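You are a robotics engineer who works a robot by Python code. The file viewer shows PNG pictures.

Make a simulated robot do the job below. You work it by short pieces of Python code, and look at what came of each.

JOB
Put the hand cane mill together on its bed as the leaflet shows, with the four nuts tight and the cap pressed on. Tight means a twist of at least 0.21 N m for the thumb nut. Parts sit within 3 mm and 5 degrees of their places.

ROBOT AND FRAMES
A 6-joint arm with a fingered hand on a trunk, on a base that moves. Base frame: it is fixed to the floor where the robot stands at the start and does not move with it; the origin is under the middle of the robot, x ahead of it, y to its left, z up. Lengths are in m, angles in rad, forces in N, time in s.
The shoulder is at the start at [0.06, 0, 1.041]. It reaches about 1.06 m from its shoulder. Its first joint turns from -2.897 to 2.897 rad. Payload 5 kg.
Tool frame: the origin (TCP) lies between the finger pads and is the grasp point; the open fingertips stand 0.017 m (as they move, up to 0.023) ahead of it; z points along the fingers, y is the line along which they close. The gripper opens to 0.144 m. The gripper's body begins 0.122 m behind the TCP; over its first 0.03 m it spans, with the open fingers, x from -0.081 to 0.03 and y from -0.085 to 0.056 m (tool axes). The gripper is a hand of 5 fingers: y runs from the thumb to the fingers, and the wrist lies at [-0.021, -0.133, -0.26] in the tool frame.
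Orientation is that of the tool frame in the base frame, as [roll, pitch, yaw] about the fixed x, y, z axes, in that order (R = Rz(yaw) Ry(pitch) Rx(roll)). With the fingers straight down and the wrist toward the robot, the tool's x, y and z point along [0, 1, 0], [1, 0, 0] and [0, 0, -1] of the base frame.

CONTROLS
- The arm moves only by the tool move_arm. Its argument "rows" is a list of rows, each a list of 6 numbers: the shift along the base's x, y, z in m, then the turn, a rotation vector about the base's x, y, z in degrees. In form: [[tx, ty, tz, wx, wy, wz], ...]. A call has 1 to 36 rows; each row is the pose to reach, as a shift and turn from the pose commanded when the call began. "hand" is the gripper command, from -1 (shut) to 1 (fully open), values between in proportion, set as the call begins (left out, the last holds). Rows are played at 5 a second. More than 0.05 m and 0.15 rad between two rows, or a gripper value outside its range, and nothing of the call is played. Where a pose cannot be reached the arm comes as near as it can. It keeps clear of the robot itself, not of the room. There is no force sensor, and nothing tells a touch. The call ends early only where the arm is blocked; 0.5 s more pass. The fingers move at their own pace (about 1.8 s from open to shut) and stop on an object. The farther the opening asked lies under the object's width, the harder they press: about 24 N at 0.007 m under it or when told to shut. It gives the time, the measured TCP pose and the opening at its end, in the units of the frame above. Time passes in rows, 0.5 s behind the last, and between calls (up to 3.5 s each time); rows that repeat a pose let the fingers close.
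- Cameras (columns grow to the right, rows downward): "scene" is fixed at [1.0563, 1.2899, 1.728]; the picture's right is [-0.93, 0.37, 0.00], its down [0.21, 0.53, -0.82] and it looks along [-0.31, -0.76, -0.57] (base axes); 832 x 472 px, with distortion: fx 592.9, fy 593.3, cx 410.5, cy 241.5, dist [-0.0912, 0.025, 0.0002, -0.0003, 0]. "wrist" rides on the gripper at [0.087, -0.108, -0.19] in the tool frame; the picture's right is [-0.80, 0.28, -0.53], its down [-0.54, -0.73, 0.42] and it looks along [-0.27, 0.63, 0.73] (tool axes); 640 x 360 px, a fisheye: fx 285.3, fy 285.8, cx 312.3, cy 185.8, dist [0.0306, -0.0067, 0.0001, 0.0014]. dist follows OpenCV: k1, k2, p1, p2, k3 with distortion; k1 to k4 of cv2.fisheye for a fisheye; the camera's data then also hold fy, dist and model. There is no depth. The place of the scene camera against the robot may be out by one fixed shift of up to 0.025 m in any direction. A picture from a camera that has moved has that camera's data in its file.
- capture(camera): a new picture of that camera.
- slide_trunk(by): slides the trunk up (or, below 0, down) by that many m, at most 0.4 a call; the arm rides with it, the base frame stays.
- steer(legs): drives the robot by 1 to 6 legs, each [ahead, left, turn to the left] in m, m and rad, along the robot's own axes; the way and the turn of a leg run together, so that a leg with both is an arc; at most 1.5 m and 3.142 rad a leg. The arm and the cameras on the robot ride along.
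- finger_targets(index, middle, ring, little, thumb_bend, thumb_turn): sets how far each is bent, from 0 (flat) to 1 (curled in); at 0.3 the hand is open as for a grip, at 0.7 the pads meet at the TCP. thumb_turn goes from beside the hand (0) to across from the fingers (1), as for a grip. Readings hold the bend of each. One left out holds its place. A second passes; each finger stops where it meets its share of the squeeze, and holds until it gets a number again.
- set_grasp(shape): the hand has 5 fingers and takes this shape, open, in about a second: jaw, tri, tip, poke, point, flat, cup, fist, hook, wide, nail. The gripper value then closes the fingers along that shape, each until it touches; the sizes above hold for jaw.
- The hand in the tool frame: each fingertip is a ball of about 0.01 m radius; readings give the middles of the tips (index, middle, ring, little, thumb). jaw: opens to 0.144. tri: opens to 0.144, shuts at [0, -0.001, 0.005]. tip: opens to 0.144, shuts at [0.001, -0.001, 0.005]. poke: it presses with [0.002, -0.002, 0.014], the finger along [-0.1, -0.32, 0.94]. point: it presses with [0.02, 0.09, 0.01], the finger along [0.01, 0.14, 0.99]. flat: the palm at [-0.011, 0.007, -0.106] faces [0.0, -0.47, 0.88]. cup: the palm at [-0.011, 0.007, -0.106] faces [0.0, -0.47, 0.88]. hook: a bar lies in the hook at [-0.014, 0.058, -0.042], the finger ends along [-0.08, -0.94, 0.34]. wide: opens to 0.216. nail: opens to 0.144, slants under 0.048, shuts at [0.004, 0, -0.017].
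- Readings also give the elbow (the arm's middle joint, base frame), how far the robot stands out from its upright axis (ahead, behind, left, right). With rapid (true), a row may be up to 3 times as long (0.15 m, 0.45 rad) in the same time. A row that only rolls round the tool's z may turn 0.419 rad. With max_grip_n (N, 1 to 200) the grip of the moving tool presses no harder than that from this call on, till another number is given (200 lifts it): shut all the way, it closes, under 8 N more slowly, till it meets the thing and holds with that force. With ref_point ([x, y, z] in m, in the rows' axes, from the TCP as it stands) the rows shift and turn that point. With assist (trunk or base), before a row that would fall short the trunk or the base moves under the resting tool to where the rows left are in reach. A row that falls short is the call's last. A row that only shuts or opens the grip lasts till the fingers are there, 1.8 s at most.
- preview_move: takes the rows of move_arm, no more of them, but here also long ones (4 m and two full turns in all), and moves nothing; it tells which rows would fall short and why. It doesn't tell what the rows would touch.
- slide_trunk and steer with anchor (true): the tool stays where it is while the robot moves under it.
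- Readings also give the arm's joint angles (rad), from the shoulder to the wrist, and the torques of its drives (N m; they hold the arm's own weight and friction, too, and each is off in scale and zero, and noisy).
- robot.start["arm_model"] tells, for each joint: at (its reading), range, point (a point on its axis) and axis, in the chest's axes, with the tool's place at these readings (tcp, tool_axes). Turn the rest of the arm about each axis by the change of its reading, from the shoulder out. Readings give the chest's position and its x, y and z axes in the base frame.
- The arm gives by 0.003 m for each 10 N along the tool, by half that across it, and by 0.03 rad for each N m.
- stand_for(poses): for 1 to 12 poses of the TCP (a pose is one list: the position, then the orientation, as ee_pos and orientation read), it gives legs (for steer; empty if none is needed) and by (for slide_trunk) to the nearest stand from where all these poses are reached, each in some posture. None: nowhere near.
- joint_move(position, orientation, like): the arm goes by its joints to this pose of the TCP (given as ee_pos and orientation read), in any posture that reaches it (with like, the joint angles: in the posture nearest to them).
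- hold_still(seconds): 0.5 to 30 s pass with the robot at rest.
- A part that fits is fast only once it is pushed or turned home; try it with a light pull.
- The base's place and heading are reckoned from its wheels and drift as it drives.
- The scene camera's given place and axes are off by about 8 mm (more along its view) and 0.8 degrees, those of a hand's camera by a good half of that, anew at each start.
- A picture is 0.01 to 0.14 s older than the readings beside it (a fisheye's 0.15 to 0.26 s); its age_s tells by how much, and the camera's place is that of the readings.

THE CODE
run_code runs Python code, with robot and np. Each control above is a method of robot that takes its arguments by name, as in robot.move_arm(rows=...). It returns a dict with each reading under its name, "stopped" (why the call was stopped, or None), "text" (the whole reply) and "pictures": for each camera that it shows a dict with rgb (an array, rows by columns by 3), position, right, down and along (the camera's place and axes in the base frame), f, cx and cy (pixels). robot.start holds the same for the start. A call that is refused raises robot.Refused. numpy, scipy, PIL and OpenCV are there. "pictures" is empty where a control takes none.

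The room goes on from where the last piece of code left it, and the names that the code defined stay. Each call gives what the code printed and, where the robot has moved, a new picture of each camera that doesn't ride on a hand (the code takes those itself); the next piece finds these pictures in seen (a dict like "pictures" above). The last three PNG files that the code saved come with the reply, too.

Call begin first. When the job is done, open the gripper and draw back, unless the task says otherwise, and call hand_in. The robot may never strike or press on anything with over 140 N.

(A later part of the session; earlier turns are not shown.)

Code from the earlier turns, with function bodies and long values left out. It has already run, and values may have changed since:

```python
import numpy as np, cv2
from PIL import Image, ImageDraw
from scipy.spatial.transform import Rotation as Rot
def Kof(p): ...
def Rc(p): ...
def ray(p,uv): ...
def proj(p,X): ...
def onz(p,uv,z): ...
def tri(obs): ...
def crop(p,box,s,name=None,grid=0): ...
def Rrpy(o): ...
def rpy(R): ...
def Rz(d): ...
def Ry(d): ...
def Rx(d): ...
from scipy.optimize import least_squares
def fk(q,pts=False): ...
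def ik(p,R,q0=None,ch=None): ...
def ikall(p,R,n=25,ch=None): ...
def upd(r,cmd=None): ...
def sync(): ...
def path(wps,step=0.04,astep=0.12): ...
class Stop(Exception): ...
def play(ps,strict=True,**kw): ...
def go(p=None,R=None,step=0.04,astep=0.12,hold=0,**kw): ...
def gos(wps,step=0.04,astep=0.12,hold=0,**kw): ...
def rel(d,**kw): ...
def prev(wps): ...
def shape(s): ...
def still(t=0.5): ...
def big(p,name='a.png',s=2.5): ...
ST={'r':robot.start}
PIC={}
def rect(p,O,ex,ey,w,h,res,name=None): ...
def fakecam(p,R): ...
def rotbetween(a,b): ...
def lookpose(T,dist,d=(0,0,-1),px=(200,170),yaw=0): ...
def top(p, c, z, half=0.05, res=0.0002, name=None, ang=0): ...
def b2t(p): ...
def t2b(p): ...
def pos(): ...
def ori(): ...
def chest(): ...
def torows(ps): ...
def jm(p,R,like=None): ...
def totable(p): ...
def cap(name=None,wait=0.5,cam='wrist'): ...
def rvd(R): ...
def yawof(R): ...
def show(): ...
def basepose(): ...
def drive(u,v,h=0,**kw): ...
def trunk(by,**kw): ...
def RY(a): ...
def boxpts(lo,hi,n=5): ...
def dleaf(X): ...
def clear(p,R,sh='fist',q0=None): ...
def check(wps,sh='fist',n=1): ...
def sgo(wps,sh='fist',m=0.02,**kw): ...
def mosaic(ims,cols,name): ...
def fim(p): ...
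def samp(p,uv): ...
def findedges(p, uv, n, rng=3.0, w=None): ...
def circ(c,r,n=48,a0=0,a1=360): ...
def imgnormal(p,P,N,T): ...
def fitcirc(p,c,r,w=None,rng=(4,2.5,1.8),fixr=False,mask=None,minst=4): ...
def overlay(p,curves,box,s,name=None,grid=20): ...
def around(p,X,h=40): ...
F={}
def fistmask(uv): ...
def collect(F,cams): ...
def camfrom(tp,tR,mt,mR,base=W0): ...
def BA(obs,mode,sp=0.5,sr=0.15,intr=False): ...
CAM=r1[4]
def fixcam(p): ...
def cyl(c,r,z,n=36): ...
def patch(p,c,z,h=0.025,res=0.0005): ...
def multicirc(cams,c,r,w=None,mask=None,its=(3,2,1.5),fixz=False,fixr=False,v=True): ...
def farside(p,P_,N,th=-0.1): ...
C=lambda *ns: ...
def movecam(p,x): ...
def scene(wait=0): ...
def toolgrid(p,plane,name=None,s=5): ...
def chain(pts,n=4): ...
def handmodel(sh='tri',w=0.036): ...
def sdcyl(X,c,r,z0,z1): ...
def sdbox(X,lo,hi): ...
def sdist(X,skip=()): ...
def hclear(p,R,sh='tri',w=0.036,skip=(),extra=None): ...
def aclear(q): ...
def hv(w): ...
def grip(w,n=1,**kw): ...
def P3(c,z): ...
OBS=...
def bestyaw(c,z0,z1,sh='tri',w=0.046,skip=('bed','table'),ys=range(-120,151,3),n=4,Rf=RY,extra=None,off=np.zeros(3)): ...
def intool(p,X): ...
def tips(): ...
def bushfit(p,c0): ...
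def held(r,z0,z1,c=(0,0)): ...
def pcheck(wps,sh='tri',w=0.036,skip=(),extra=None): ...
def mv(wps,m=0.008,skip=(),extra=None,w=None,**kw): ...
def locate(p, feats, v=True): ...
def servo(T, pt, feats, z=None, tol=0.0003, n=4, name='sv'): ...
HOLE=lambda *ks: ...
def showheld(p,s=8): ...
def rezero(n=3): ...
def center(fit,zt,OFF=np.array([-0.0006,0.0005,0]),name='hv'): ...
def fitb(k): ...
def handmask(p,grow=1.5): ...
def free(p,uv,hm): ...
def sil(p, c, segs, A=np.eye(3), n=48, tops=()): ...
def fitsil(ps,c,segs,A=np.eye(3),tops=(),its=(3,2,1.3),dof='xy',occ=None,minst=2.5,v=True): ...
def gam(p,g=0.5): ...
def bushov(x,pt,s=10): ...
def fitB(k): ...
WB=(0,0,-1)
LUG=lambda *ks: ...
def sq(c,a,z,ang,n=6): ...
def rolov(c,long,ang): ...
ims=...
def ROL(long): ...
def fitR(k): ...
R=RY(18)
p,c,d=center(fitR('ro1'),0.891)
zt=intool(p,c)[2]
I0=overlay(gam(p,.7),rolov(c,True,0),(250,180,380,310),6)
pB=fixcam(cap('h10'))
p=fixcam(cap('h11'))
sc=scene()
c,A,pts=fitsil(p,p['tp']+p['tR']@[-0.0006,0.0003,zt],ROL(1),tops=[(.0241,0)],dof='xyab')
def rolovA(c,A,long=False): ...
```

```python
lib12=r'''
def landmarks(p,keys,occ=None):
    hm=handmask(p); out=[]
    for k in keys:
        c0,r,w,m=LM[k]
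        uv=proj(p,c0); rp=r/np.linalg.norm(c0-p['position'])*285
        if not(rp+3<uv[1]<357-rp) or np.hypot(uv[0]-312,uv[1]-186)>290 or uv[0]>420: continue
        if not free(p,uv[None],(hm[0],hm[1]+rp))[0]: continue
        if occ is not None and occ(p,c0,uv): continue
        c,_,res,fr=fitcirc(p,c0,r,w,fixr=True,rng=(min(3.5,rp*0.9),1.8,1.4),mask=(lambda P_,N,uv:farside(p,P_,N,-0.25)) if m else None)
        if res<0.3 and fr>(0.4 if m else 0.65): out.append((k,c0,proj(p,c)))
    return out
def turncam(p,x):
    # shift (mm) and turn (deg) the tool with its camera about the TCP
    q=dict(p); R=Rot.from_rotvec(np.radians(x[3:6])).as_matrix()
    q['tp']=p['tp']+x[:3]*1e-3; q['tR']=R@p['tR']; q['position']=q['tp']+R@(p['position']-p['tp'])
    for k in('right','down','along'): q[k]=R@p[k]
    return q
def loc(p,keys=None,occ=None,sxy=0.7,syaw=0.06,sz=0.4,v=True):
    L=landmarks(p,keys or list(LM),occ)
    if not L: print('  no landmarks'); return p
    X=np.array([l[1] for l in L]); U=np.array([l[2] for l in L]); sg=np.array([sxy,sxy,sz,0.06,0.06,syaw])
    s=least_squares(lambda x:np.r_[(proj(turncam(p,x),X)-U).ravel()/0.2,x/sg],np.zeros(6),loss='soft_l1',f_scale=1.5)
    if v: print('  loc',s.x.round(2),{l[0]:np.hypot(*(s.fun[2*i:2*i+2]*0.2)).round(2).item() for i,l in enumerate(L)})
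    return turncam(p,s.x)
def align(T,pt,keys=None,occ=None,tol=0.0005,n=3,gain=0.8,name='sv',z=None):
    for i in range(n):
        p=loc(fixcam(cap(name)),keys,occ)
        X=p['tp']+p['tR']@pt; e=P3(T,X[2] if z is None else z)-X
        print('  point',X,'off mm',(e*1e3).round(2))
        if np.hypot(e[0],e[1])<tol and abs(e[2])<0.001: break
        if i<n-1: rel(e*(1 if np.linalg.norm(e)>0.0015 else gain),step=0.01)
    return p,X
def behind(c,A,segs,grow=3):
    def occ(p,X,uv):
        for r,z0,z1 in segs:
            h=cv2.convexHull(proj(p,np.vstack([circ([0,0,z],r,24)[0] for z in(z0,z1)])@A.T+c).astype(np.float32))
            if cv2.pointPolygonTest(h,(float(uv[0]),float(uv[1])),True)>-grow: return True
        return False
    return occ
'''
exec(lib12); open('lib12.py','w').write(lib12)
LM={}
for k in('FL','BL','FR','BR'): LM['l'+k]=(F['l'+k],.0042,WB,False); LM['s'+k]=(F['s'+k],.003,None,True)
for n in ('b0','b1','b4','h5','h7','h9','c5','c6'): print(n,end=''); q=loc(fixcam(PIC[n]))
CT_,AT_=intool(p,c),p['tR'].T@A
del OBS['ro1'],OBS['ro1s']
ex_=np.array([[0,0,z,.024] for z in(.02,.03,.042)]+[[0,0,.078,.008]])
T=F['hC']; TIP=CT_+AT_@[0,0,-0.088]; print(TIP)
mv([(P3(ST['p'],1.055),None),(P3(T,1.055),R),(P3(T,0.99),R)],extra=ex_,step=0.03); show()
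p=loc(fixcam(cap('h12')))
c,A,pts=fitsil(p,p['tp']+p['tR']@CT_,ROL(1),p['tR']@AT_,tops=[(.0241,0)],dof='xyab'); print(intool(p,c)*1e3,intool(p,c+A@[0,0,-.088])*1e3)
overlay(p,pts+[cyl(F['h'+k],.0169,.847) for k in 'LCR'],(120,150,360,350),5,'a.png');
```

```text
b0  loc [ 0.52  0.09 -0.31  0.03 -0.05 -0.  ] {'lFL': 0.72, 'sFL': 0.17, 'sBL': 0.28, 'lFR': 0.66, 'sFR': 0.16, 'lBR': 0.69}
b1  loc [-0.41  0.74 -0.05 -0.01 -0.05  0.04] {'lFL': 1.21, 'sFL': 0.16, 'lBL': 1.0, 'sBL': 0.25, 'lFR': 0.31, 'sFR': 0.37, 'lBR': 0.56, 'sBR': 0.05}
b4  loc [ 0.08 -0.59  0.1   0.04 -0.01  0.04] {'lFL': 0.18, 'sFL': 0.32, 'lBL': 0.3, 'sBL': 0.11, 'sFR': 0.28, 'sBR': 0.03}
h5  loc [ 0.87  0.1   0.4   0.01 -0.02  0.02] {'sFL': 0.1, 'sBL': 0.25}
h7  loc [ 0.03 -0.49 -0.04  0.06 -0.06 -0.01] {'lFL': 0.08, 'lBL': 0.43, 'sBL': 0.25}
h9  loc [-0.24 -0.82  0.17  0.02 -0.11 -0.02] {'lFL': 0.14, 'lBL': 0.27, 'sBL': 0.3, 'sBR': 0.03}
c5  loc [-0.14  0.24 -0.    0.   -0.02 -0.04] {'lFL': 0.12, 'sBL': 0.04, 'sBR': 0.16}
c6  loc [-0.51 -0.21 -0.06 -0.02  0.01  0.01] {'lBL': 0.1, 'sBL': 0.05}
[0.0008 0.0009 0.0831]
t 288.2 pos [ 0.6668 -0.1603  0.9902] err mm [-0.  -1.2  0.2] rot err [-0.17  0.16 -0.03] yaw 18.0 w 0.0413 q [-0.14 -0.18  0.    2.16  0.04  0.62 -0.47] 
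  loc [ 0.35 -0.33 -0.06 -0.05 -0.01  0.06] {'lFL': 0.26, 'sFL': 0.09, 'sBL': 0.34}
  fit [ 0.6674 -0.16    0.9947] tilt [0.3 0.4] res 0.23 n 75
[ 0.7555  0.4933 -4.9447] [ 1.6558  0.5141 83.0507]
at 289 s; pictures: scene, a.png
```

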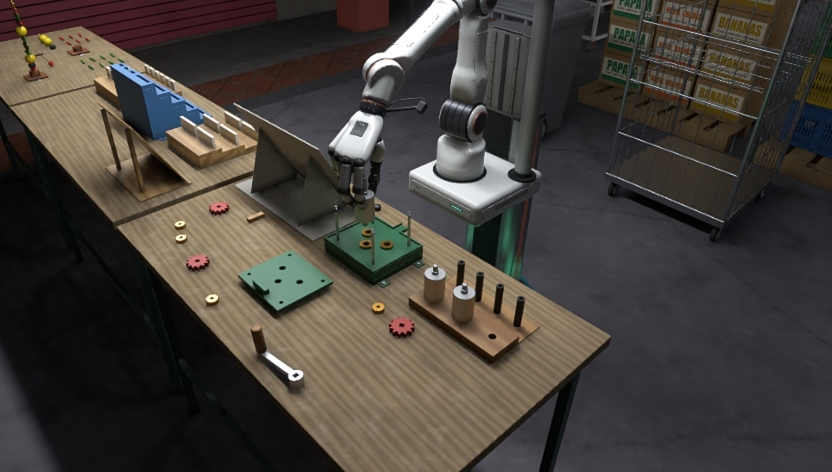

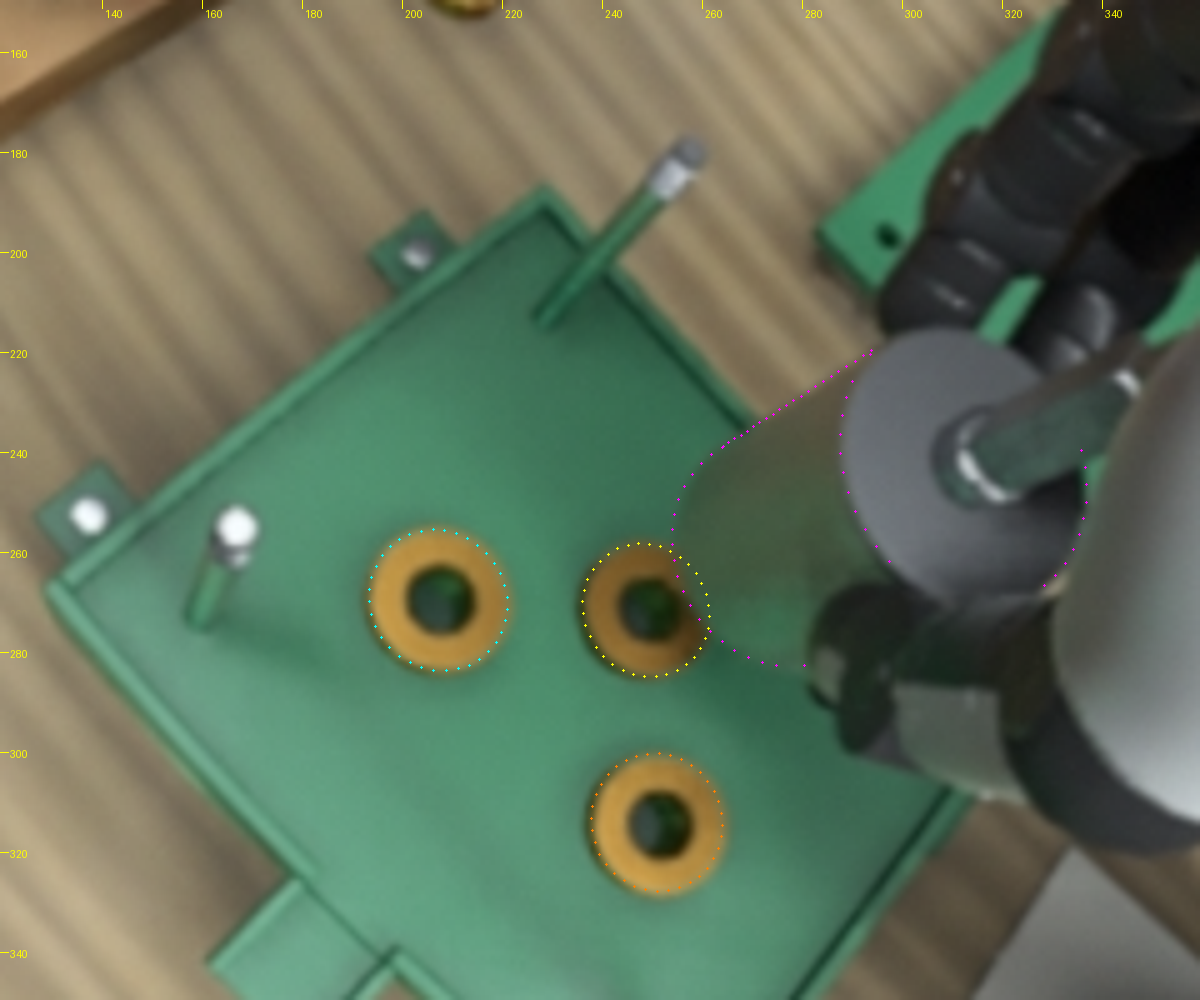

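```python
for k in 'LCR':
    c_,r,res,fr=fitcirc(p,P3(F['h'+k],.847),.0083,(1,0.5,0),rng=(2.5,1.5,1.3)); F['b'+k]=c_; print(k,((c_-F['h'+k])*1e3).round(2),round(r,4),round(res,2),fr)
    LM['b'+k]=(c_,r,(1,0.5,0),False)
TIP=(TIP+intool(p,c+A@[0,0,-.088]))/2; CT_=(CT_+intool(p,c))/2; print(TIP)
T=F['bC']; del LM['bC']
rel([0,0.0005,0.852-(p['tp']+p['tR']@TIP)[2]],step=0.015)
p,X=align(T,TIP,['bL','bR','sFL','sBL'])
```

```text
L [ 0.25 -0.35  7.94] 0.0085 0.06 1.0
C [ 0.48 -0.6   7.87] 0.0084 0.12 1.0
R [-0.12 -0.98  7.97] 0.0085 0.05 1.0
[0.0012 0.0007 0.0831]
  loc [ 0.41 -0.63 -0.03  0.02 -0.01 -0.01] {'bL': 0.04, 'bR': 0.13, 'sFL': 0.03, 'sBL': 0.12}
  point [ 0.667  -0.1582  0.8521] off mm [ 0.31 -1.47  0.  ]
  loc [ 0.3  -0.36 -0.15  0.02 -0.   -0.02] {'bL': 0.08, 'bR': 0.06, 'sFL': 0.01, 'sBL': 0.15}
  point [ 0.6679 -0.1597  0.8517] off mm [-0.68  0.08  0.  ]
  loc [ 0.26 -0.7  -0.11  0.04 -0.01 -0.03] {'bL': 0.09, 'bR': 0.16, 'sFL': 0.04, 'sBL': 0.27}
  point [ 0.6665 -0.1598  0.8522] off mm [0.78 0.14 0.  ]
at 292 s; pictures: scene
```

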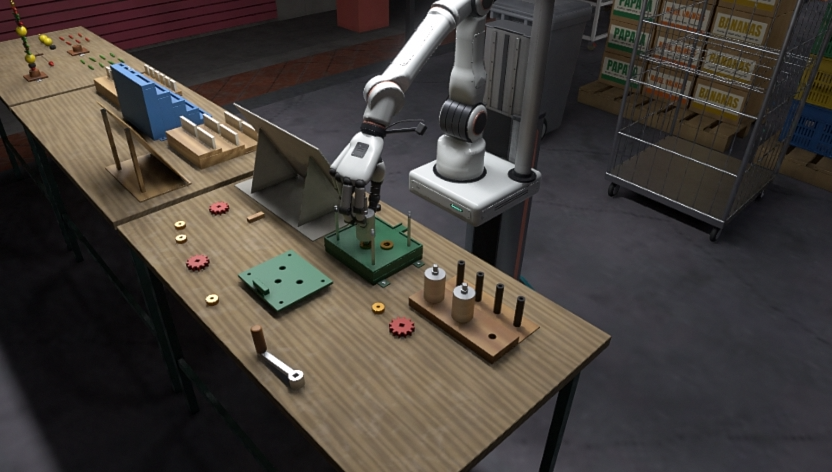

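```python
def inhand(p,segs=ROL(1),tops=[(.0241,0)],dof='xyab'):
    c,A,pts=fitsil(p,p['tp']+p['tR']@CT_,segs,p['tR']@AT_,tops=tops,dof=dof,v=False)
    print('  in hand change mm',((intool(p,c)-CT_)*1e3).round(2),'tilt',rvd(A)[:2].round(2),'at',c); return c,A,pts
KEYS=['bL','bR','sFL','sBL']
rel([0.0004,0.0001,-0.013],step=0.003); show(); print(ST['r']['joint torques'])
p=loc(fixcam(cap('sv')),KEYS); c,A,pts=inhand(p)
if abs(c[2]-0.927)<0.0017 and np.linalg.norm(intool(p,c)-CT_)<0.001:
    rel([0,0,0.9178-c[2]],step=0.003); show(); print(ST['r']['joint torques'])
    p=loc(fixcam(cap('sv')),KEYS); c,A,pts=inhand(p)
sc=scene()
mosaic([overlay(gam(p,.7),pts,(200,190,360,330),5.5),overlay(gam(sc,.7),rolovA(c,A),around(sc,c-[0,0,.04],42),9)],2,'a.png')
```

```text
t 293.8 pos [ 0.6667 -0.1614  0.9225] err mm [-0.2 -1.6  0.2] rot err [-0.17  0.16 -0.03] yaw 18.0 w 0.0412 q [-0.14 -0.1   0.    2.26  0.19  0.42 -0.52] 
[0.72, -19.44, -0.07, -22.39, 0.94, -2.58, 0.18]
  loc [-0.16  0.28  0.02  0.02 -0.01  0.04] {'bL': 0.03, 'bR': 0.12, 'sFL': 0.17, 'sBL': 0.25}
  in hand change mm [-0.87 -0.1   0.  ] tilt [ 1.78 -0.36] at [ 0.6672 -0.1612  0.9271]
t 295.3 pos [ 0.6675 -0.1603  0.9144] err mm [ 0.6 -0.4  1.4] rot err [-0.17  0.16 -0.03] yaw 18.0 w 0.0417 q [-0.14 -0.09  0.    2.27  0.21  0.4  -0.53] 
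[0.36, -17.82, -0.1, -21.35, 0.84, -2.49, 0.14]
  loc [-0.04 -0.37 -0.32  0.02  0.   -0.  ] {'bL': 0.01, 'bR': 0.12, 'sFL': 0.05, 'sBL': 0.07}
  in hand change mm [-0.74 -0.31  0.  ] tilt [1.69 0.98] at [ 0.6674 -0.1609  0.9189]
at 296 s; pictures: scene, a.png
```

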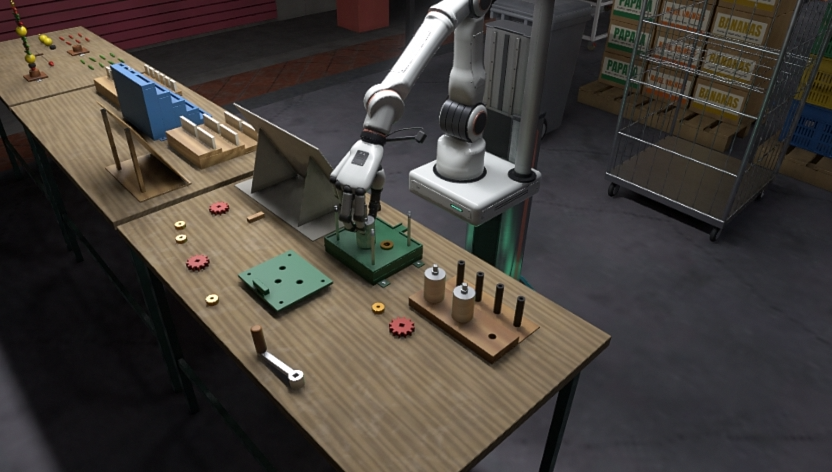

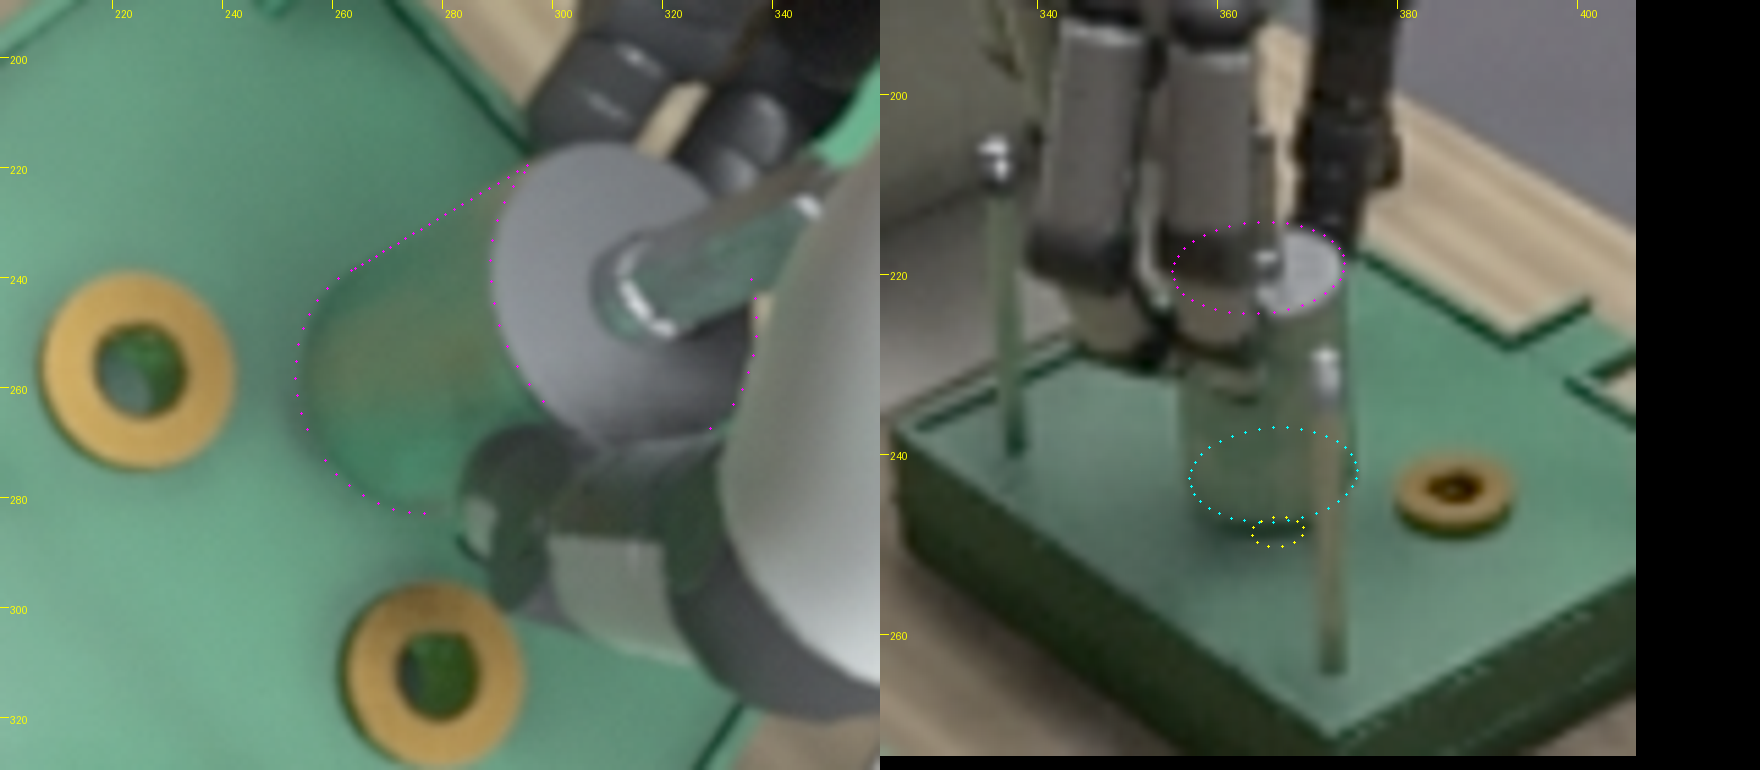

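```python
rel([-0.0003,0.0012,-0.0012],step=0.003)
grip(0.06,3)
OBS['RC']=('c',F['hC'],0.024,0.8,0.917); OBS['RCs']=('c',F['hC'],0.008,0.8,0.975)
mv([(P3(ST['p'],1.0),None)],skip=('RC',),step=0.015)
p=loc(fixcam(cap('c7')),KEYS); sc=scene()
c,r=multicirc([p,sc],P3(F['hC'],0.917),.0241,None,mask=lambda p,P_,N:np.ones(len(P_),bool) if p['model']!='fisheye' else free(p,proj(p,P_),handmask(p)))
print((c-F['hC'])*1e3)
mosaic([overlay(gam(p,.7),rolov(c,True,0),around(p,c,55),7),overlay(gam(sc,.7),rolov(c,True,0),around(sc,c-[0,0,.02],42),9)],2,'a.png')
OBS['RC']=('c',F['hC'],0.024,0.8,0.917)
for z in (0.913,0.917):
  for w in (0.056,):
    print('L',bestyaw(F['hL'],z,z+0.09,w=w,skip=('bed','table'),ys=range(-150,151,3)))
    print('R',bestyaw(F['hR'],z,z+0.09,w=w,skip=('bed','table'),ys=range(-150,151,3)))
```

```text
loc [ 0.02 -0.34  0.28 -0.03 -0.01  0.06] {'bL': 0.13, 'bR': 0.15, 'sFL': 0.12, 'sBL': 0.81}
  circle [ 667.34 -159.8   916.8    24.08] res 0.11 78
[ 0.5449 -0.7683 77.6705]
L [((0.0176, 'sFL'), -129), ((0.0083, 'RC'), 81), ((-0.01, 'RCs'), 27), ((-0.0127, 'RCs'), -3)]
R [((0.0166, 'sBR'), -57), ((0.0118, 'RC'), -30), ((-0.004, 'RCs'), 150), ((-0.01, 'RCs'), 117)]
L [((0.0198, 'sFL'), -135), ((0.0091, 'RCs'), 78), ((-0.0127, 'RCs'), -3), ((-0.0145, 'RC'), -45)]
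R [((0.0193, 'sBR'), -60), ((0.0118, 'RC'), -30), ((-0.0025, 'RCs'), 150), ((-0.0127, 'RCs'), 87)]
at 301 s; pictures: scene, a.png
```

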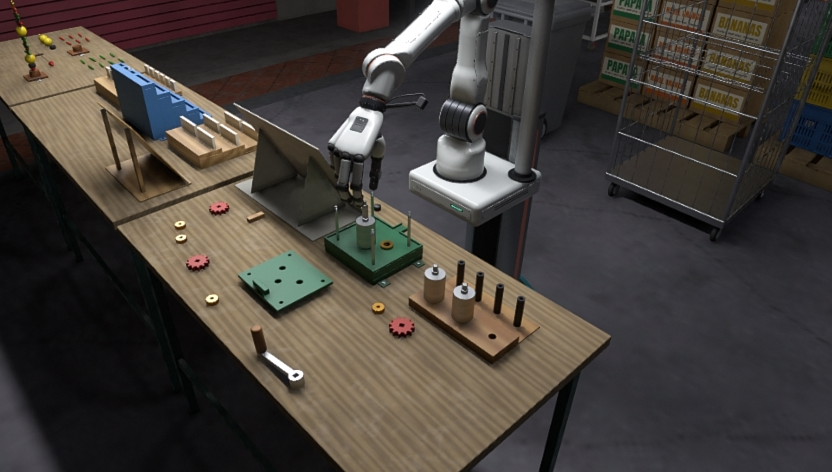

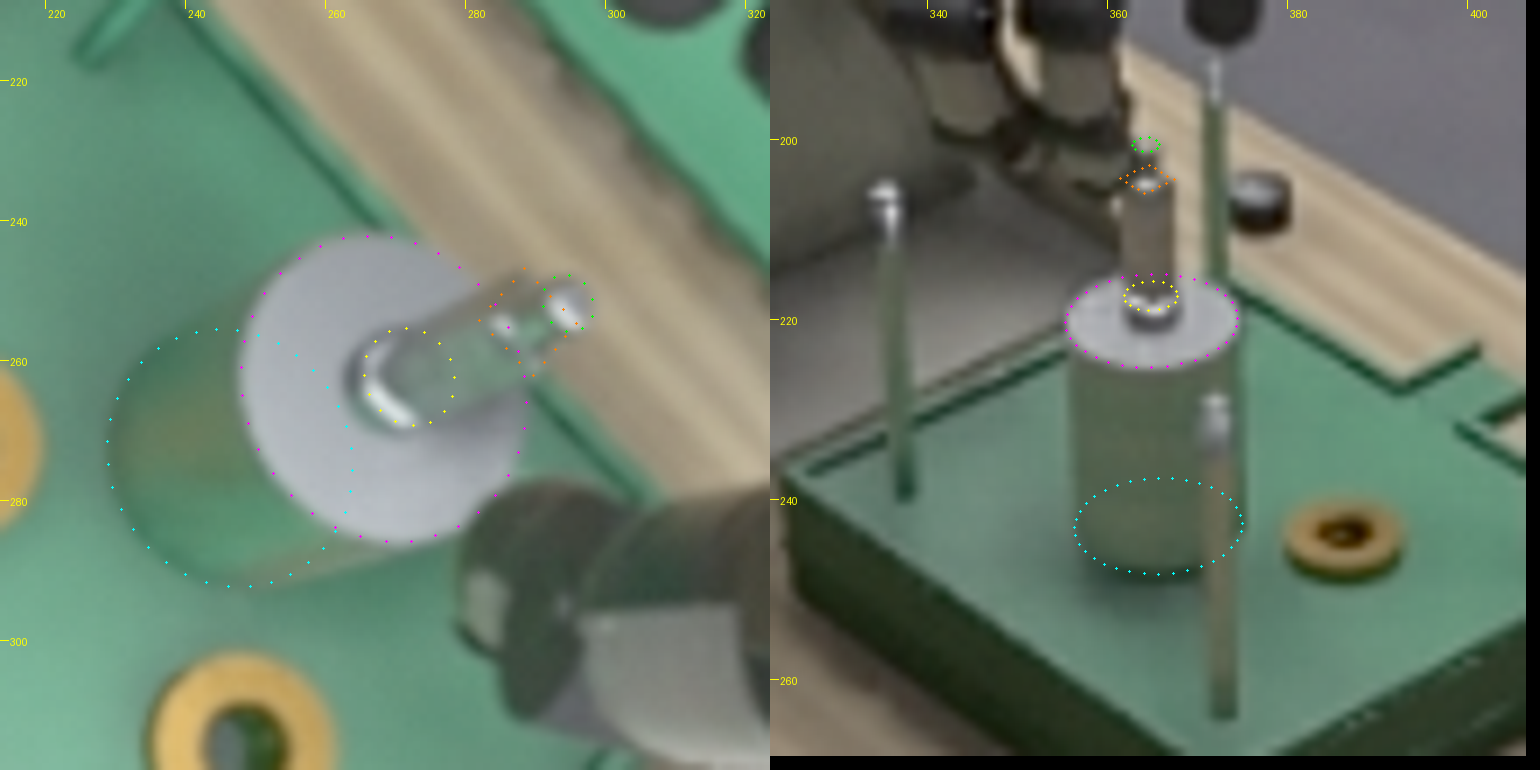

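```python
F['RC']=c; LM['RC']=(c,.0241,None,False)
def pickroller(k,yaw,zt0=0.8925):
    global CT_,AT_,TIP
    R=RY(yaw); grip(0.064)
    mv([(P3(ST['p'],1.03),None),(P3(F[k],1.0),R),(P3(F[k],0.93),R)],skip=(k,),step=0.03)
    p,c,d=center(fitR(k),zt0,OFF=np.array([0,0.0006,0]))
    mv([(ST['p']+d,None)],skip=(k,),step=0.015)
    p,c,d=center(fitR(k),zt0,OFF=np.array([0,0.0006,0])); zt=intool(p,c)[2]
    if np.hypot(d[0],d[1])>0.0015: rel(d)
    grip(0,1,max_grip_n=20); still(1); print(tips())
    rel([0,0,0.025],step=0.005); rel([0,0,0.045],step=0.015); del OBS[k],OBS[k+'s']
    p=fixcam(cap('h13'))
    c,A,pts=fitsil(p,p['tp']+p['tR']@[0,0.0005,zt],ROL(0),tops=[(.0241,0)],dof='xyab')
    CT_,AT_=intool(p,c),p['tR'].T@A; TIP=CT_+AT_@[0,0,-0.088]; print(CT_*1e3,TIP*1e3)
    return overlay(gam(p,.7),pts+rolov(c,False,44.6)[2:],(250,190,360,310),7)
I0=pickroller('ro2',30)
R=RY(-60); T=F['bR']
mv([(P3(ST['p'],1.075),None),(np.array([0.63,-0.1,1.075]),R),(P3(T,1.075),R),(P3(T,0.99),R)],extra=ex_,step=0.03,m=0.003); show()
p=loc(fixcam(cap('h14')),['sFL','sBL','sBR','lFL','lBL','bL','RC']); c,A,pts=inhand(p)
mosaic([I0,overlay(p,pts+[cyl(F['h'+k],.0169,.847) for k in 'LR'],(140,170,360,350),4.6)],2,'a.png')
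```

```text
part [0.6719 0.1809 0.8953] in tool [ 1.5 -0.4 33.3] move [ -1.8   0.6 -36.1]
  part [0.6723 0.181  0.8953] in tool [-0.1  0.5 -1.7] move [-0.  -0.2 -1.1]
[[12.8, 29.7, 5.2], [-12.1, 29.7, 5.3], [0.2, -32.5, 3.6]]
  fit [0.672  0.1826 0.9642] tilt [-0.   0.7] res 0.14 n 77
[ 0.8071  1.0316 -1.7007] [ 1.3774  0.7348 86.297 ]
t 318.7 pos [ 0.6295 -0.1976  0.9901] err mm [ 0.6 -0.4  0.1] rot err [ 0.09  0.25 -0.18] yaw -60.2 w 0.0394 q [-0.46 -0.08  0.    2.06 -1.1   1.44  1.36] 
  loc [ 0.66 -0.65 -0.11  0.   -0.03 -0.01] {'sBL': 0.19, 'sBR': 0.06, 'lBL': 0.13, 'RC': 0.07}
  in hand change mm [-0.63 -0.37  0.  ] tilt [ 0.3  -0.01] at [ 0.6297 -0.1983  0.9921]
at 319 s; pictures: scene
```

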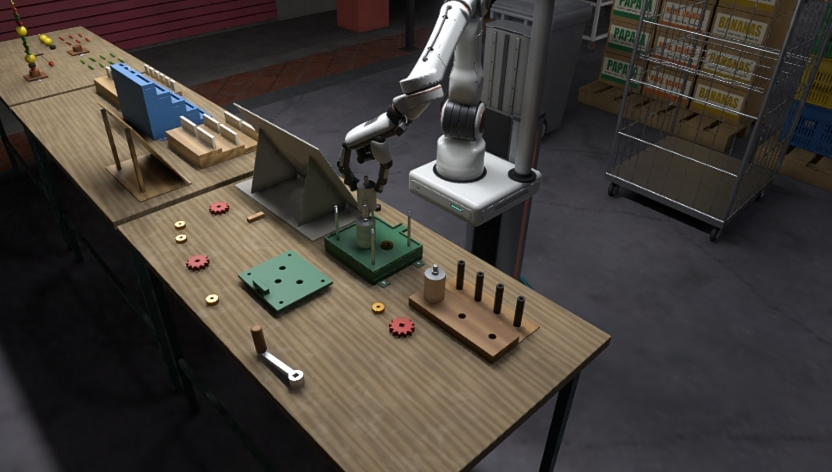

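```python
def mosaic(ims,cols,name,maxw=1500):
    ims=[np.array(i) for i in ims]; rows=[]
    for k in range(0,len(ims),cols):
        r=ims[k:k+cols]; h=max(i.shape[0] for i in r)
        rows.append(np.hstack([np.pad(i,((0,h-i.shape[0]),(0,4),(0,0))) for i in r]))
    w=max(r.shape[1] for r in rows); M=Image.fromarray(np.vstack([np.pad(r,((0,4),(0,w-r.shape[1]),(0,0))) for r in rows]))
    if w>maxw: M=M.resize((maxw,int(M.size[1]*maxw/w)),Image.LANCZOS)
    M.save(name)
I1=overlay(p,pts+[cyl(F['h'+k],.0169,.847) for k in 'LR'],(140,170,360,350),4)
TIP=(TIP+intool(p,c+A@[0,0,-.088]))/2; CT_=(CT_+intool(p,c))/2; print(TIP)
KEYS=['sBL','sBR','lBL','RC']
X=p['tp']+p['tR']@TIP; e=P3(T,0.852)-X; print(e)
mv([(ST['p']+e,None)],step=0.012)
p,X=align(T,TIP,KEYS,n=2,tol=0.0007)
def insertroller(T,X,KEYS):
    rel(P3((T-X)*0.6,-0.013),step=0.003); show()
    p=loc(fixcam(cap('sv')),KEYS); c,A,pts=inhand(p,dof='xy')
    if abs(c[2]-0.927)<0.002 and np.linalg.norm(intool(p,c)-CT_)<0.0012:
        rel(P3((T-c)*0.6,0.9175-c[2]),step=0.003); show()
        p=loc(fixcam(cap('sv')),KEYS); c,A,pts=inhand(p,dof='xy')
    return p,c,pts
p,c,pts=insertroller(T,X,KEYS)
mosaic([I1,overlay(gam(p,.7),pts,(200,170,360,330),4.5)],2,'a.png')
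```

```text
[0.0011 0.0008 0.0863]
[-0.0013  0.0006 -0.0521]
  loc [-0.14 -0.29 -0.64  0.02  0.01 -0.02] {'sBL': 0.2, 'sBR': 0.15, 'lBL': 0.04, 'RC': 0.16}
  point [ 0.6286 -0.1964  0.8525] off mm [ 0.34 -0.78  0.  ]
  loc [ 0.26 -0.66 -0.02  0.02 -0.   -0.02] {'sBL': 0.16, 'sBR': 0.06, 'lBL': 0.06, 'RC': 0.17}
  point [ 0.6289 -0.1979  0.8517] off mm [0.09 0.73 0.  ]
t 323.6 pos [ 0.6277 -0.1972  0.9248] err mm [-0.2 -0.5 -0.1] rot err [ 0.09  0.25 -0.18] yaw -60.2 w 0.0395 q [-0.47 -0.01  0.    2.15 -1.1   1.28  1.54] 
  loc [ 0.08  0.34  0.24  0.04  0.03 -0.  ] {'sBL': 0.36, 'sBR': 0.11, 'lBL': 0.31, 'RC': 0.31}
  in hand change mm [-0.28  0.01  0.  ] tilt [0.35 0.39] at [ 0.6284 -0.1979  0.9268]
t 325.2 pos [ 0.6278 -0.1976  0.9174] err mm [-0.5 -1.3  1.9] rot err [ 0.09  0.25 -0.18] yaw -60.2 w 0.0395 q [-0.47  0.    0.    2.16 -1.1   1.26  1.57] 
  loc [ 0.92  0.5  -0.42  0.05  0.03  0.  ] {'sBL': 0.31, 'sBR': 0.09, 'lBL': 0.2, 'RC': 0.23}
  in hand change mm [-0.47 -0.16  0.  ] tilt [0.28 0.33] at [ 0.6283 -0.1977  0.9186]
at 326 s; pictures: scene, a.png
```

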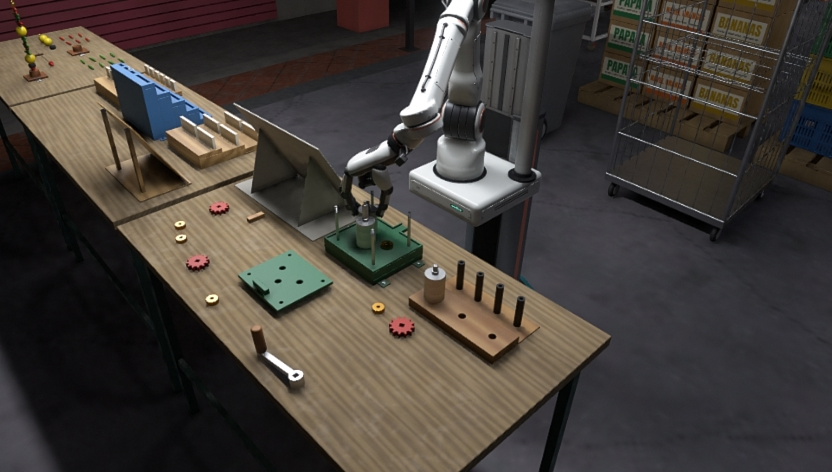

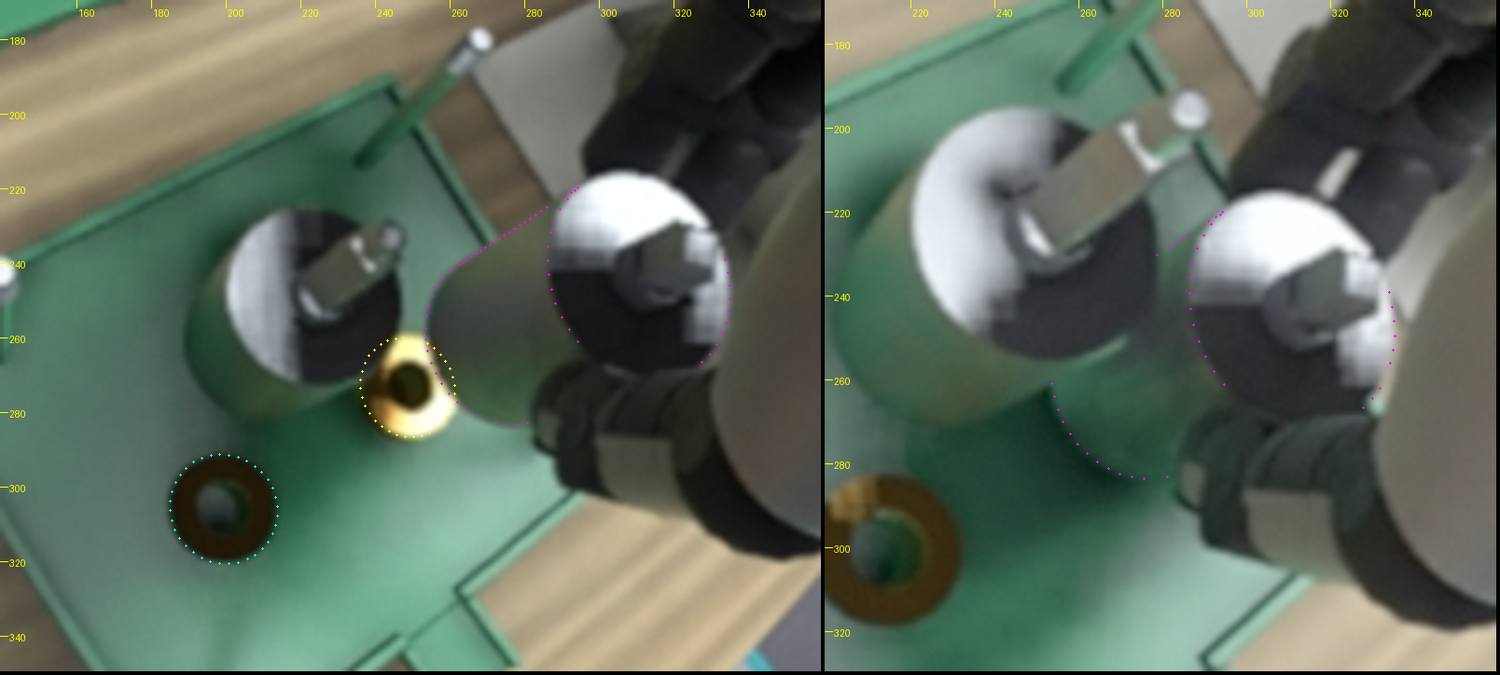

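```python
rel([0.0006,0.0012,-0.0008],step=0.003)
grip(0.057,3)
OBS['RR']=('c',F['hR'],0.024,0.8,0.917); OBS['RRs']=('c',F['hR'],0.008,0.8,0.94)
mv([(P3(ST['p'],1.0),None)],skip=('RR',),step=0.015)
p=loc(fixcam(cap('c8')),KEYS+['sFL','lFL'])
hm=handmask(p); c,r,res,fr=fitcirc(p,P3(F['hR'],0.9168),.0241,fixr=True,mask=lambda P_,N,uv:free(p,uv,hm)); print((c-F['hR'])*1e3,res,fr); F['RR']=c
overlay(gam(p,.7),rolov(c,False,44.6),around(p,c,50),6,'a.png')
print('L',bestyaw(F['hL'],0.914,1.0,w=0.056,skip=('bed','table'),ys=range(-150,151,3)))
for y in (-129,-120,80): print(y,pcheck([(np.array([0.63,-0.1,1.06]),RY(-40)),(P3(F['hL'],1.05),RY(y)),(P3(F['hL'],0.914),None)],'tri',0.056))
```

```text
loc [-0.35 -0.16  0.27  0.02 -0.02 -0.01] {'sBL': 0.07, 'sBR': 0.15, 'lBL': 0.2, 'RC': 0.14}
[-0.7762 -1.1504 77.7662] 0.11745470330149996 0.5208333333333334
L [((0.0135, 'sFL'), -147), ((0.0023, 'RR'), 69), ((-0.0026, 'RR'), 96), ((-0.0054, 'RR'), -96)]
-129 ((0.0011, 'RR'), 0.0, 0.216, 1.47, 2.03, array([-0.49,  0.47,  0.  ,  1.56, -0.97,  2.12,  2.05]))
-120 ((-0.0041, 'RR'), 0.0, 0.216, 1.47, 2.03, array([-0.52,  0.43,  0.  ,  1.61, -1.  ,  2.05,  1.98]))
80 ((-0.0019, 'RR'), 0.0, 0.066, 0.81, 2.1, array([-0.04,  0.12,  0.  ,  2.04,  0.46,  1.16, -2.12]))
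at 331 s; pictures: scene, a.png
```

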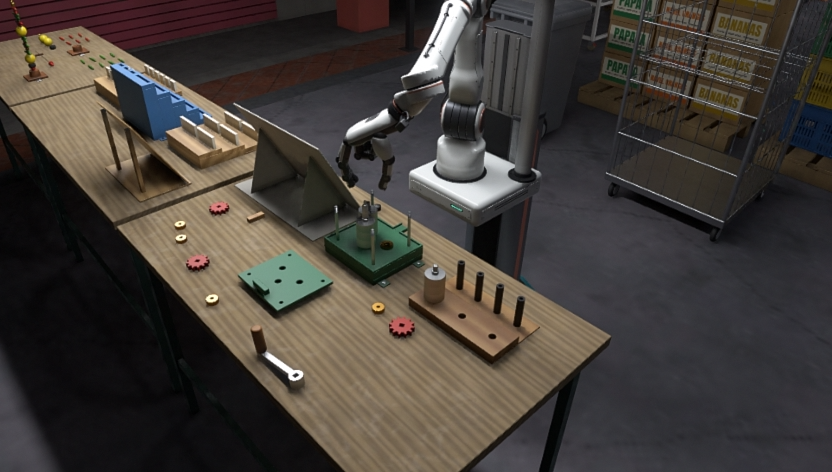

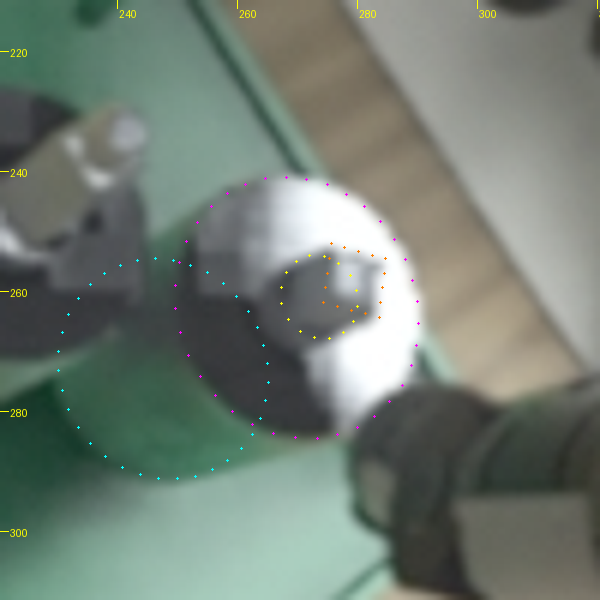

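```python
LM['RR']=(F['RR'],.0241,None,False); del LM['bR']
for y in (-148,-155): print(y,pcheck([(np.array([0.63,-0.1,1.06]),RY(-60)),(P3(F['hL'],1.05),RY(y)),(P3(F['hL'],0.914),None)],'tri',0.056))
print(prev([(np.array([0.63,-0.1,1.06]),RY(-60)),(P3(F['hL'],1.05),RY(-148)),(P3(F['hL'],0.914),RY(-148))]))
print(pcheck([(np.array([0.63,-0.1,1.06]),RY(-58)),(P3(F['ro3'],1.0),None),(P3(F['ro3'],0.892),None)],'tri',0.064,('ro3',)))
```

```text
-148 ((0.013, 'sFL'), 0.0004, 0.206, 1.5, 2.01, array([-0.42,  0.52,  0.  ,  1.49, -0.88,  2.22,  2.22]))
-155 ((0.0108, 'sFL'), 0.0046, 0.198, 1.5, 2.01, array([-0.39,  0.53,  0.  ,  1.47, -0.83,  2.24,  2.29]))
every row is in reach
fingertips at the last pose, as now bent (base frame): [[0.617, 0.083, 0.908], [0.596, 0.097, 0.908], [0.608, 0.149, 0.993], [0.596, 0.16, 1.002], [0.654, 0.153, 0.91]]
((0.0374, 'RCs'), 0.0, 0.217, 1.5, 2.01, array([-0.87,  0.58,  0.  ,  1.44, -1.12,  1.66,  1.58]))
at 331 s; pictures: scene
```

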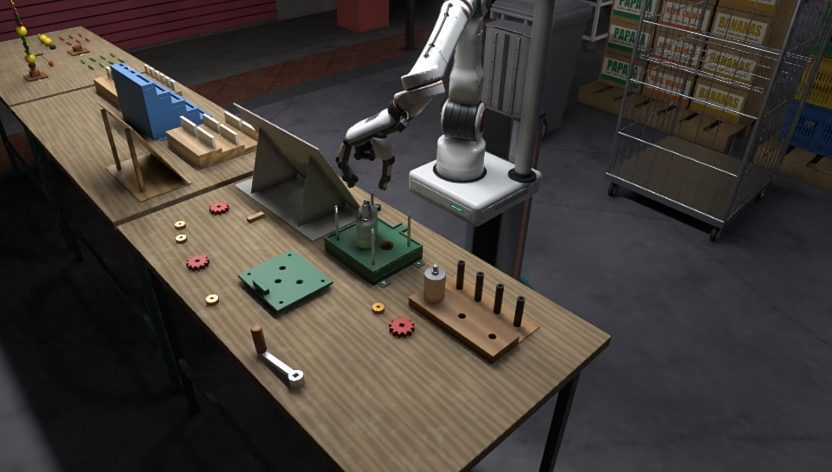

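```python
mv([(P3(ST['p'],1.04),None)]); trunk(0.05,anchor=True); rezero()
I0=pickroller('ro3',-58)
R=RY(-148); T=F['bL']
mv([(np.array([0.66,0.05,1.0]),None),(np.array([0.645,0.0,1.0]),R),(np.array([0.645,-0.07,1.0]),R),(P3(T,0.99),R)],extra=ex_,step=0.03,m=0.003); show()
p=loc(fixcam(cap('h15'))); c,A,pts=inhand(p)
mosaic([I0,overlay(p,pts+[cyl(F['bL'],.0169,.847)],(120,130,360,360),3.6)],2,'a.png')
```

```text
part [0.6719 0.091  0.8952] in tool [ 0.3 -0.5 34.1] move [ -0.3   1.1 -36.8]
  part [0.6711 0.0907 0.8952] in tool [-0.3 -0.1 -2.4] move [-0.6  0.4 -0.3]
[[13.3, 27.6, 5.9], [-13.0, 28.8, 6.1], [-0.3, -34.4, 4.0]]
  fit [0.6726 0.0923 0.9638] tilt [ 0.6 -0. ] res 0.20 n 77
[ 0.7608  0.0463 -2.4343] [ 1.4256 -0.9589 85.5575]
t 349.9 pos [ 0.6298 -0.1217  0.9902] err mm [-0.  -0.1  0.2] rot err [0.03 0.06 0.33] yaw -147.7 w 0.039 q [-0.42  0.48  0.    1.46 -0.94  2.32  2.14] 
  loc [-0.46 -0.99 -0.71  0.05  0.04  0.04] {'lFL': 0.25, 'lBL': 0.44, 'sBL': 0.35, 'lFR': 1.15, 'sFR': 0.45, 'lBR': 1.01, 'sBR': 0.28, 'bL': 0.15, 'RC': 0.26, 'RR': 0.63}
  in hand change mm [ 0.52 -1.16 -0.  ] tilt [-0.12 -0.09] at [ 0.6318 -0.1219  0.9911]
at 350 s; pictures: scene, a.png
```

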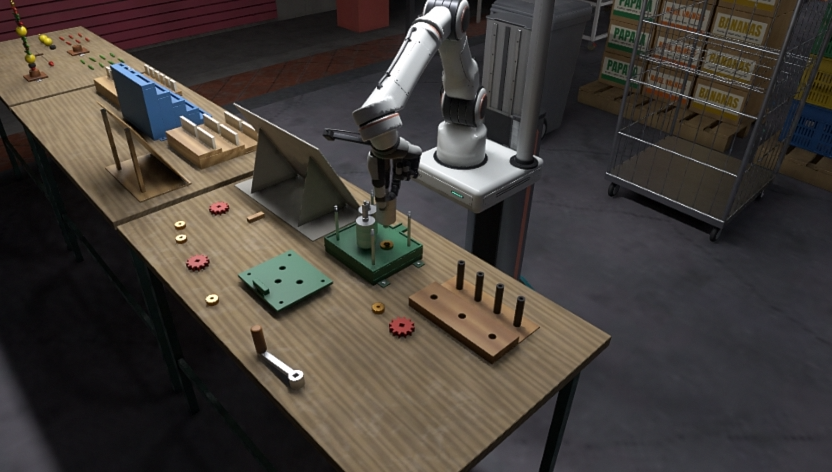

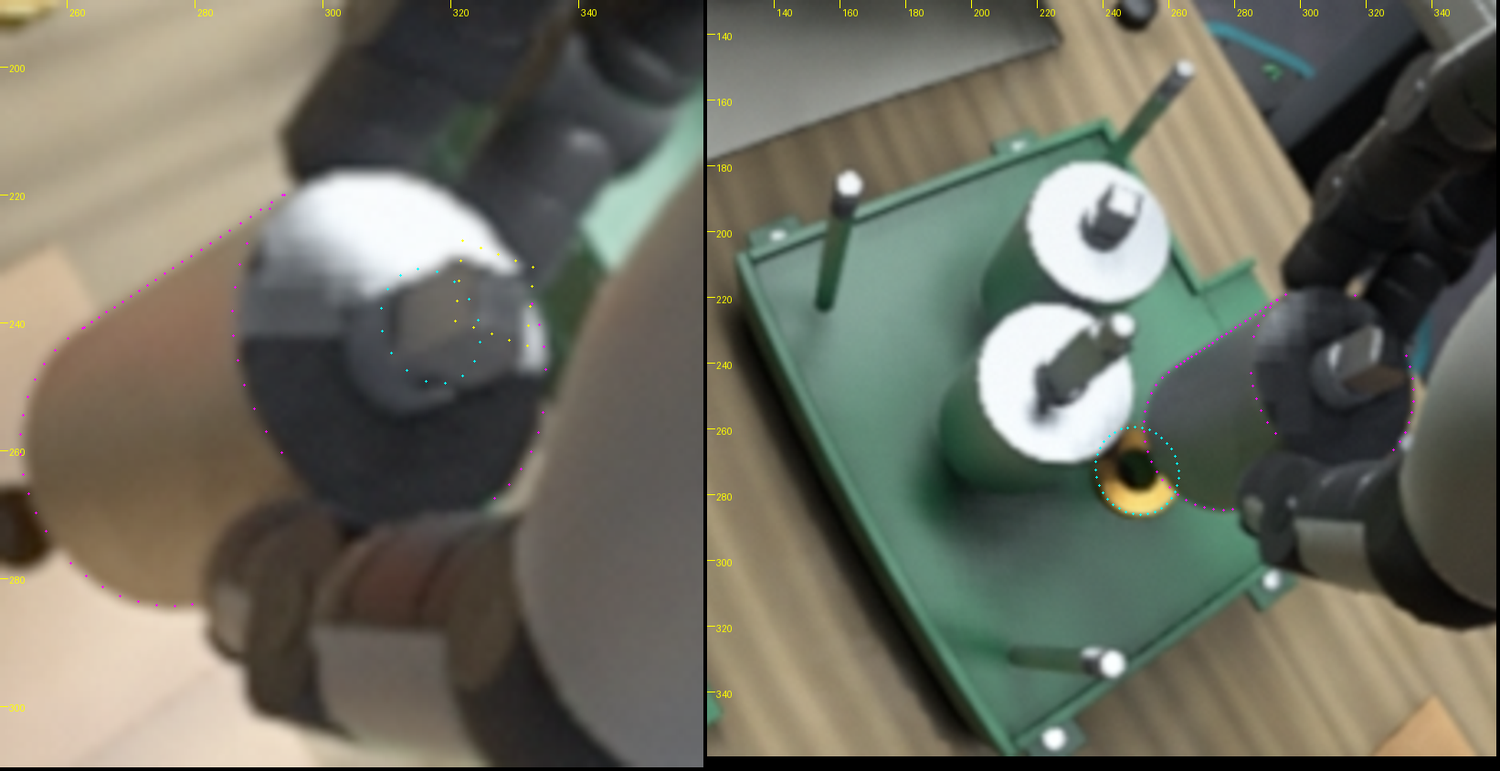

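```python
CT_,AT_=intool(p,c),p['tR'].T@A; TIP=CT_+AT_@[0,0,-0.088]; print(TIP)
KEYS=['sBL','sBR','sFR','RC','RR']
p=loc(fixcam(PIC['h15']),KEYS); cb,r,res,fr=fitcirc(p,F['bL'],.0085,(1,0.5,0),rng=(2,1.5),fixr=True); print((cb-F['bL'])*1e3,res,fr)
X=p['tp']+p['tR']@TIP; e=P3(T,0.852)-X; print(e)
mv([(ST['p']+e,None)],step=0.012)
p,X=align(T,TIP,KEYS,n=2,tol=0.0007); c,A,pts=inhand(p)
p,c,pts=insertroller(T,X,KEYS)
sc=scene()
mosaic([overlay(gam(p,.7),pts,(200,170,360,330),4.5),overlay(gam(sc,.7),rolovA(c,np.eye(3)),around(sc,c-[0,0,.04],42),8)],2,'a.png')
```

```text
[ 0.0015 -0.0011  0.0856]
  loc [-0.3  -1.01 -0.11  0.    0.01  0.09] {'sBL': 0.37, 'sBR': 0.38, 'sFR': 0.15, 'RC': 0.34, 'RR': 0.43}
[-0.0478 -0.2889  0.    ] 0.14090508180002478 0.75
[-0.0021  0.0006 -0.0517]
  loc [-0.43 -0.43 -0.53  0.02  0.01  0.09] {'sBL': 0.2, 'sBR': 0.35, 'sFR': 0.03, 'RR': 0.34}
  point [ 0.6297 -0.1228  0.8528] off mm [0.2  1.22 0.  ]
  loc [-0.38 -0.9  -0.1   0.    0.    0.07] {'sBL': 0.38, 'sBR': 0.2, 'sFR': 0.24, 'RC': 0.45, 'RR': 0.4}
  point [ 0.6298 -0.1215  0.8531] off mm [ 0.07 -0.06  0.  ]
  in hand change mm [ 0.83 -0.41 -0.  ] tilt [-0.24  1.9 ] at [ 0.6306 -0.1217  0.9411]
t 355.3 pos [ 0.628  -0.1205  0.9235] err mm [ 0.  -0.5 -1.8] rot err [-0.07 -0.    0.16] yaw -147.8 w 0.0368 q [-0.42  0.55  0.    1.53 -0.81  2.11  2.29] 
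  loc [ 0.31 -0.41  0.72 -0.01 -0.01  0.11] {'sBL': 0.59, 'sBR': 0.04, 'sFR': 0.24, 'RC': 0.63, 'RR': 0.51}
  in hand change mm [-0.69 -0.13 -0.  ] tilt [-0.2  -0.12] at [ 0.6294 -0.1207  0.928 ]
t 356.9 pos [ 0.6285 -0.1216  0.9159] err mm [ 0.3 -1.   1.2] rot err [-0.07 -0.    0.22] yaw -147.8 w 0.0368 q [-0.42  0.56  0.    1.54 -0.79  2.08  2.31] 
  loc [-0.19 -0.24  0.57 -0.01 -0.02  0.07] {'sBL': 0.39, 'sBR': 0.12, 'sFR': 0.17, 'RC': 0.61, 'RR': 0.51}
  in hand change mm [-0.56 -0.4  -0.  ] tilt [-0.08 -0.22] at [ 0.6297 -0.1213  0.9184]
at 357 s; pictures: scene, a.png
```

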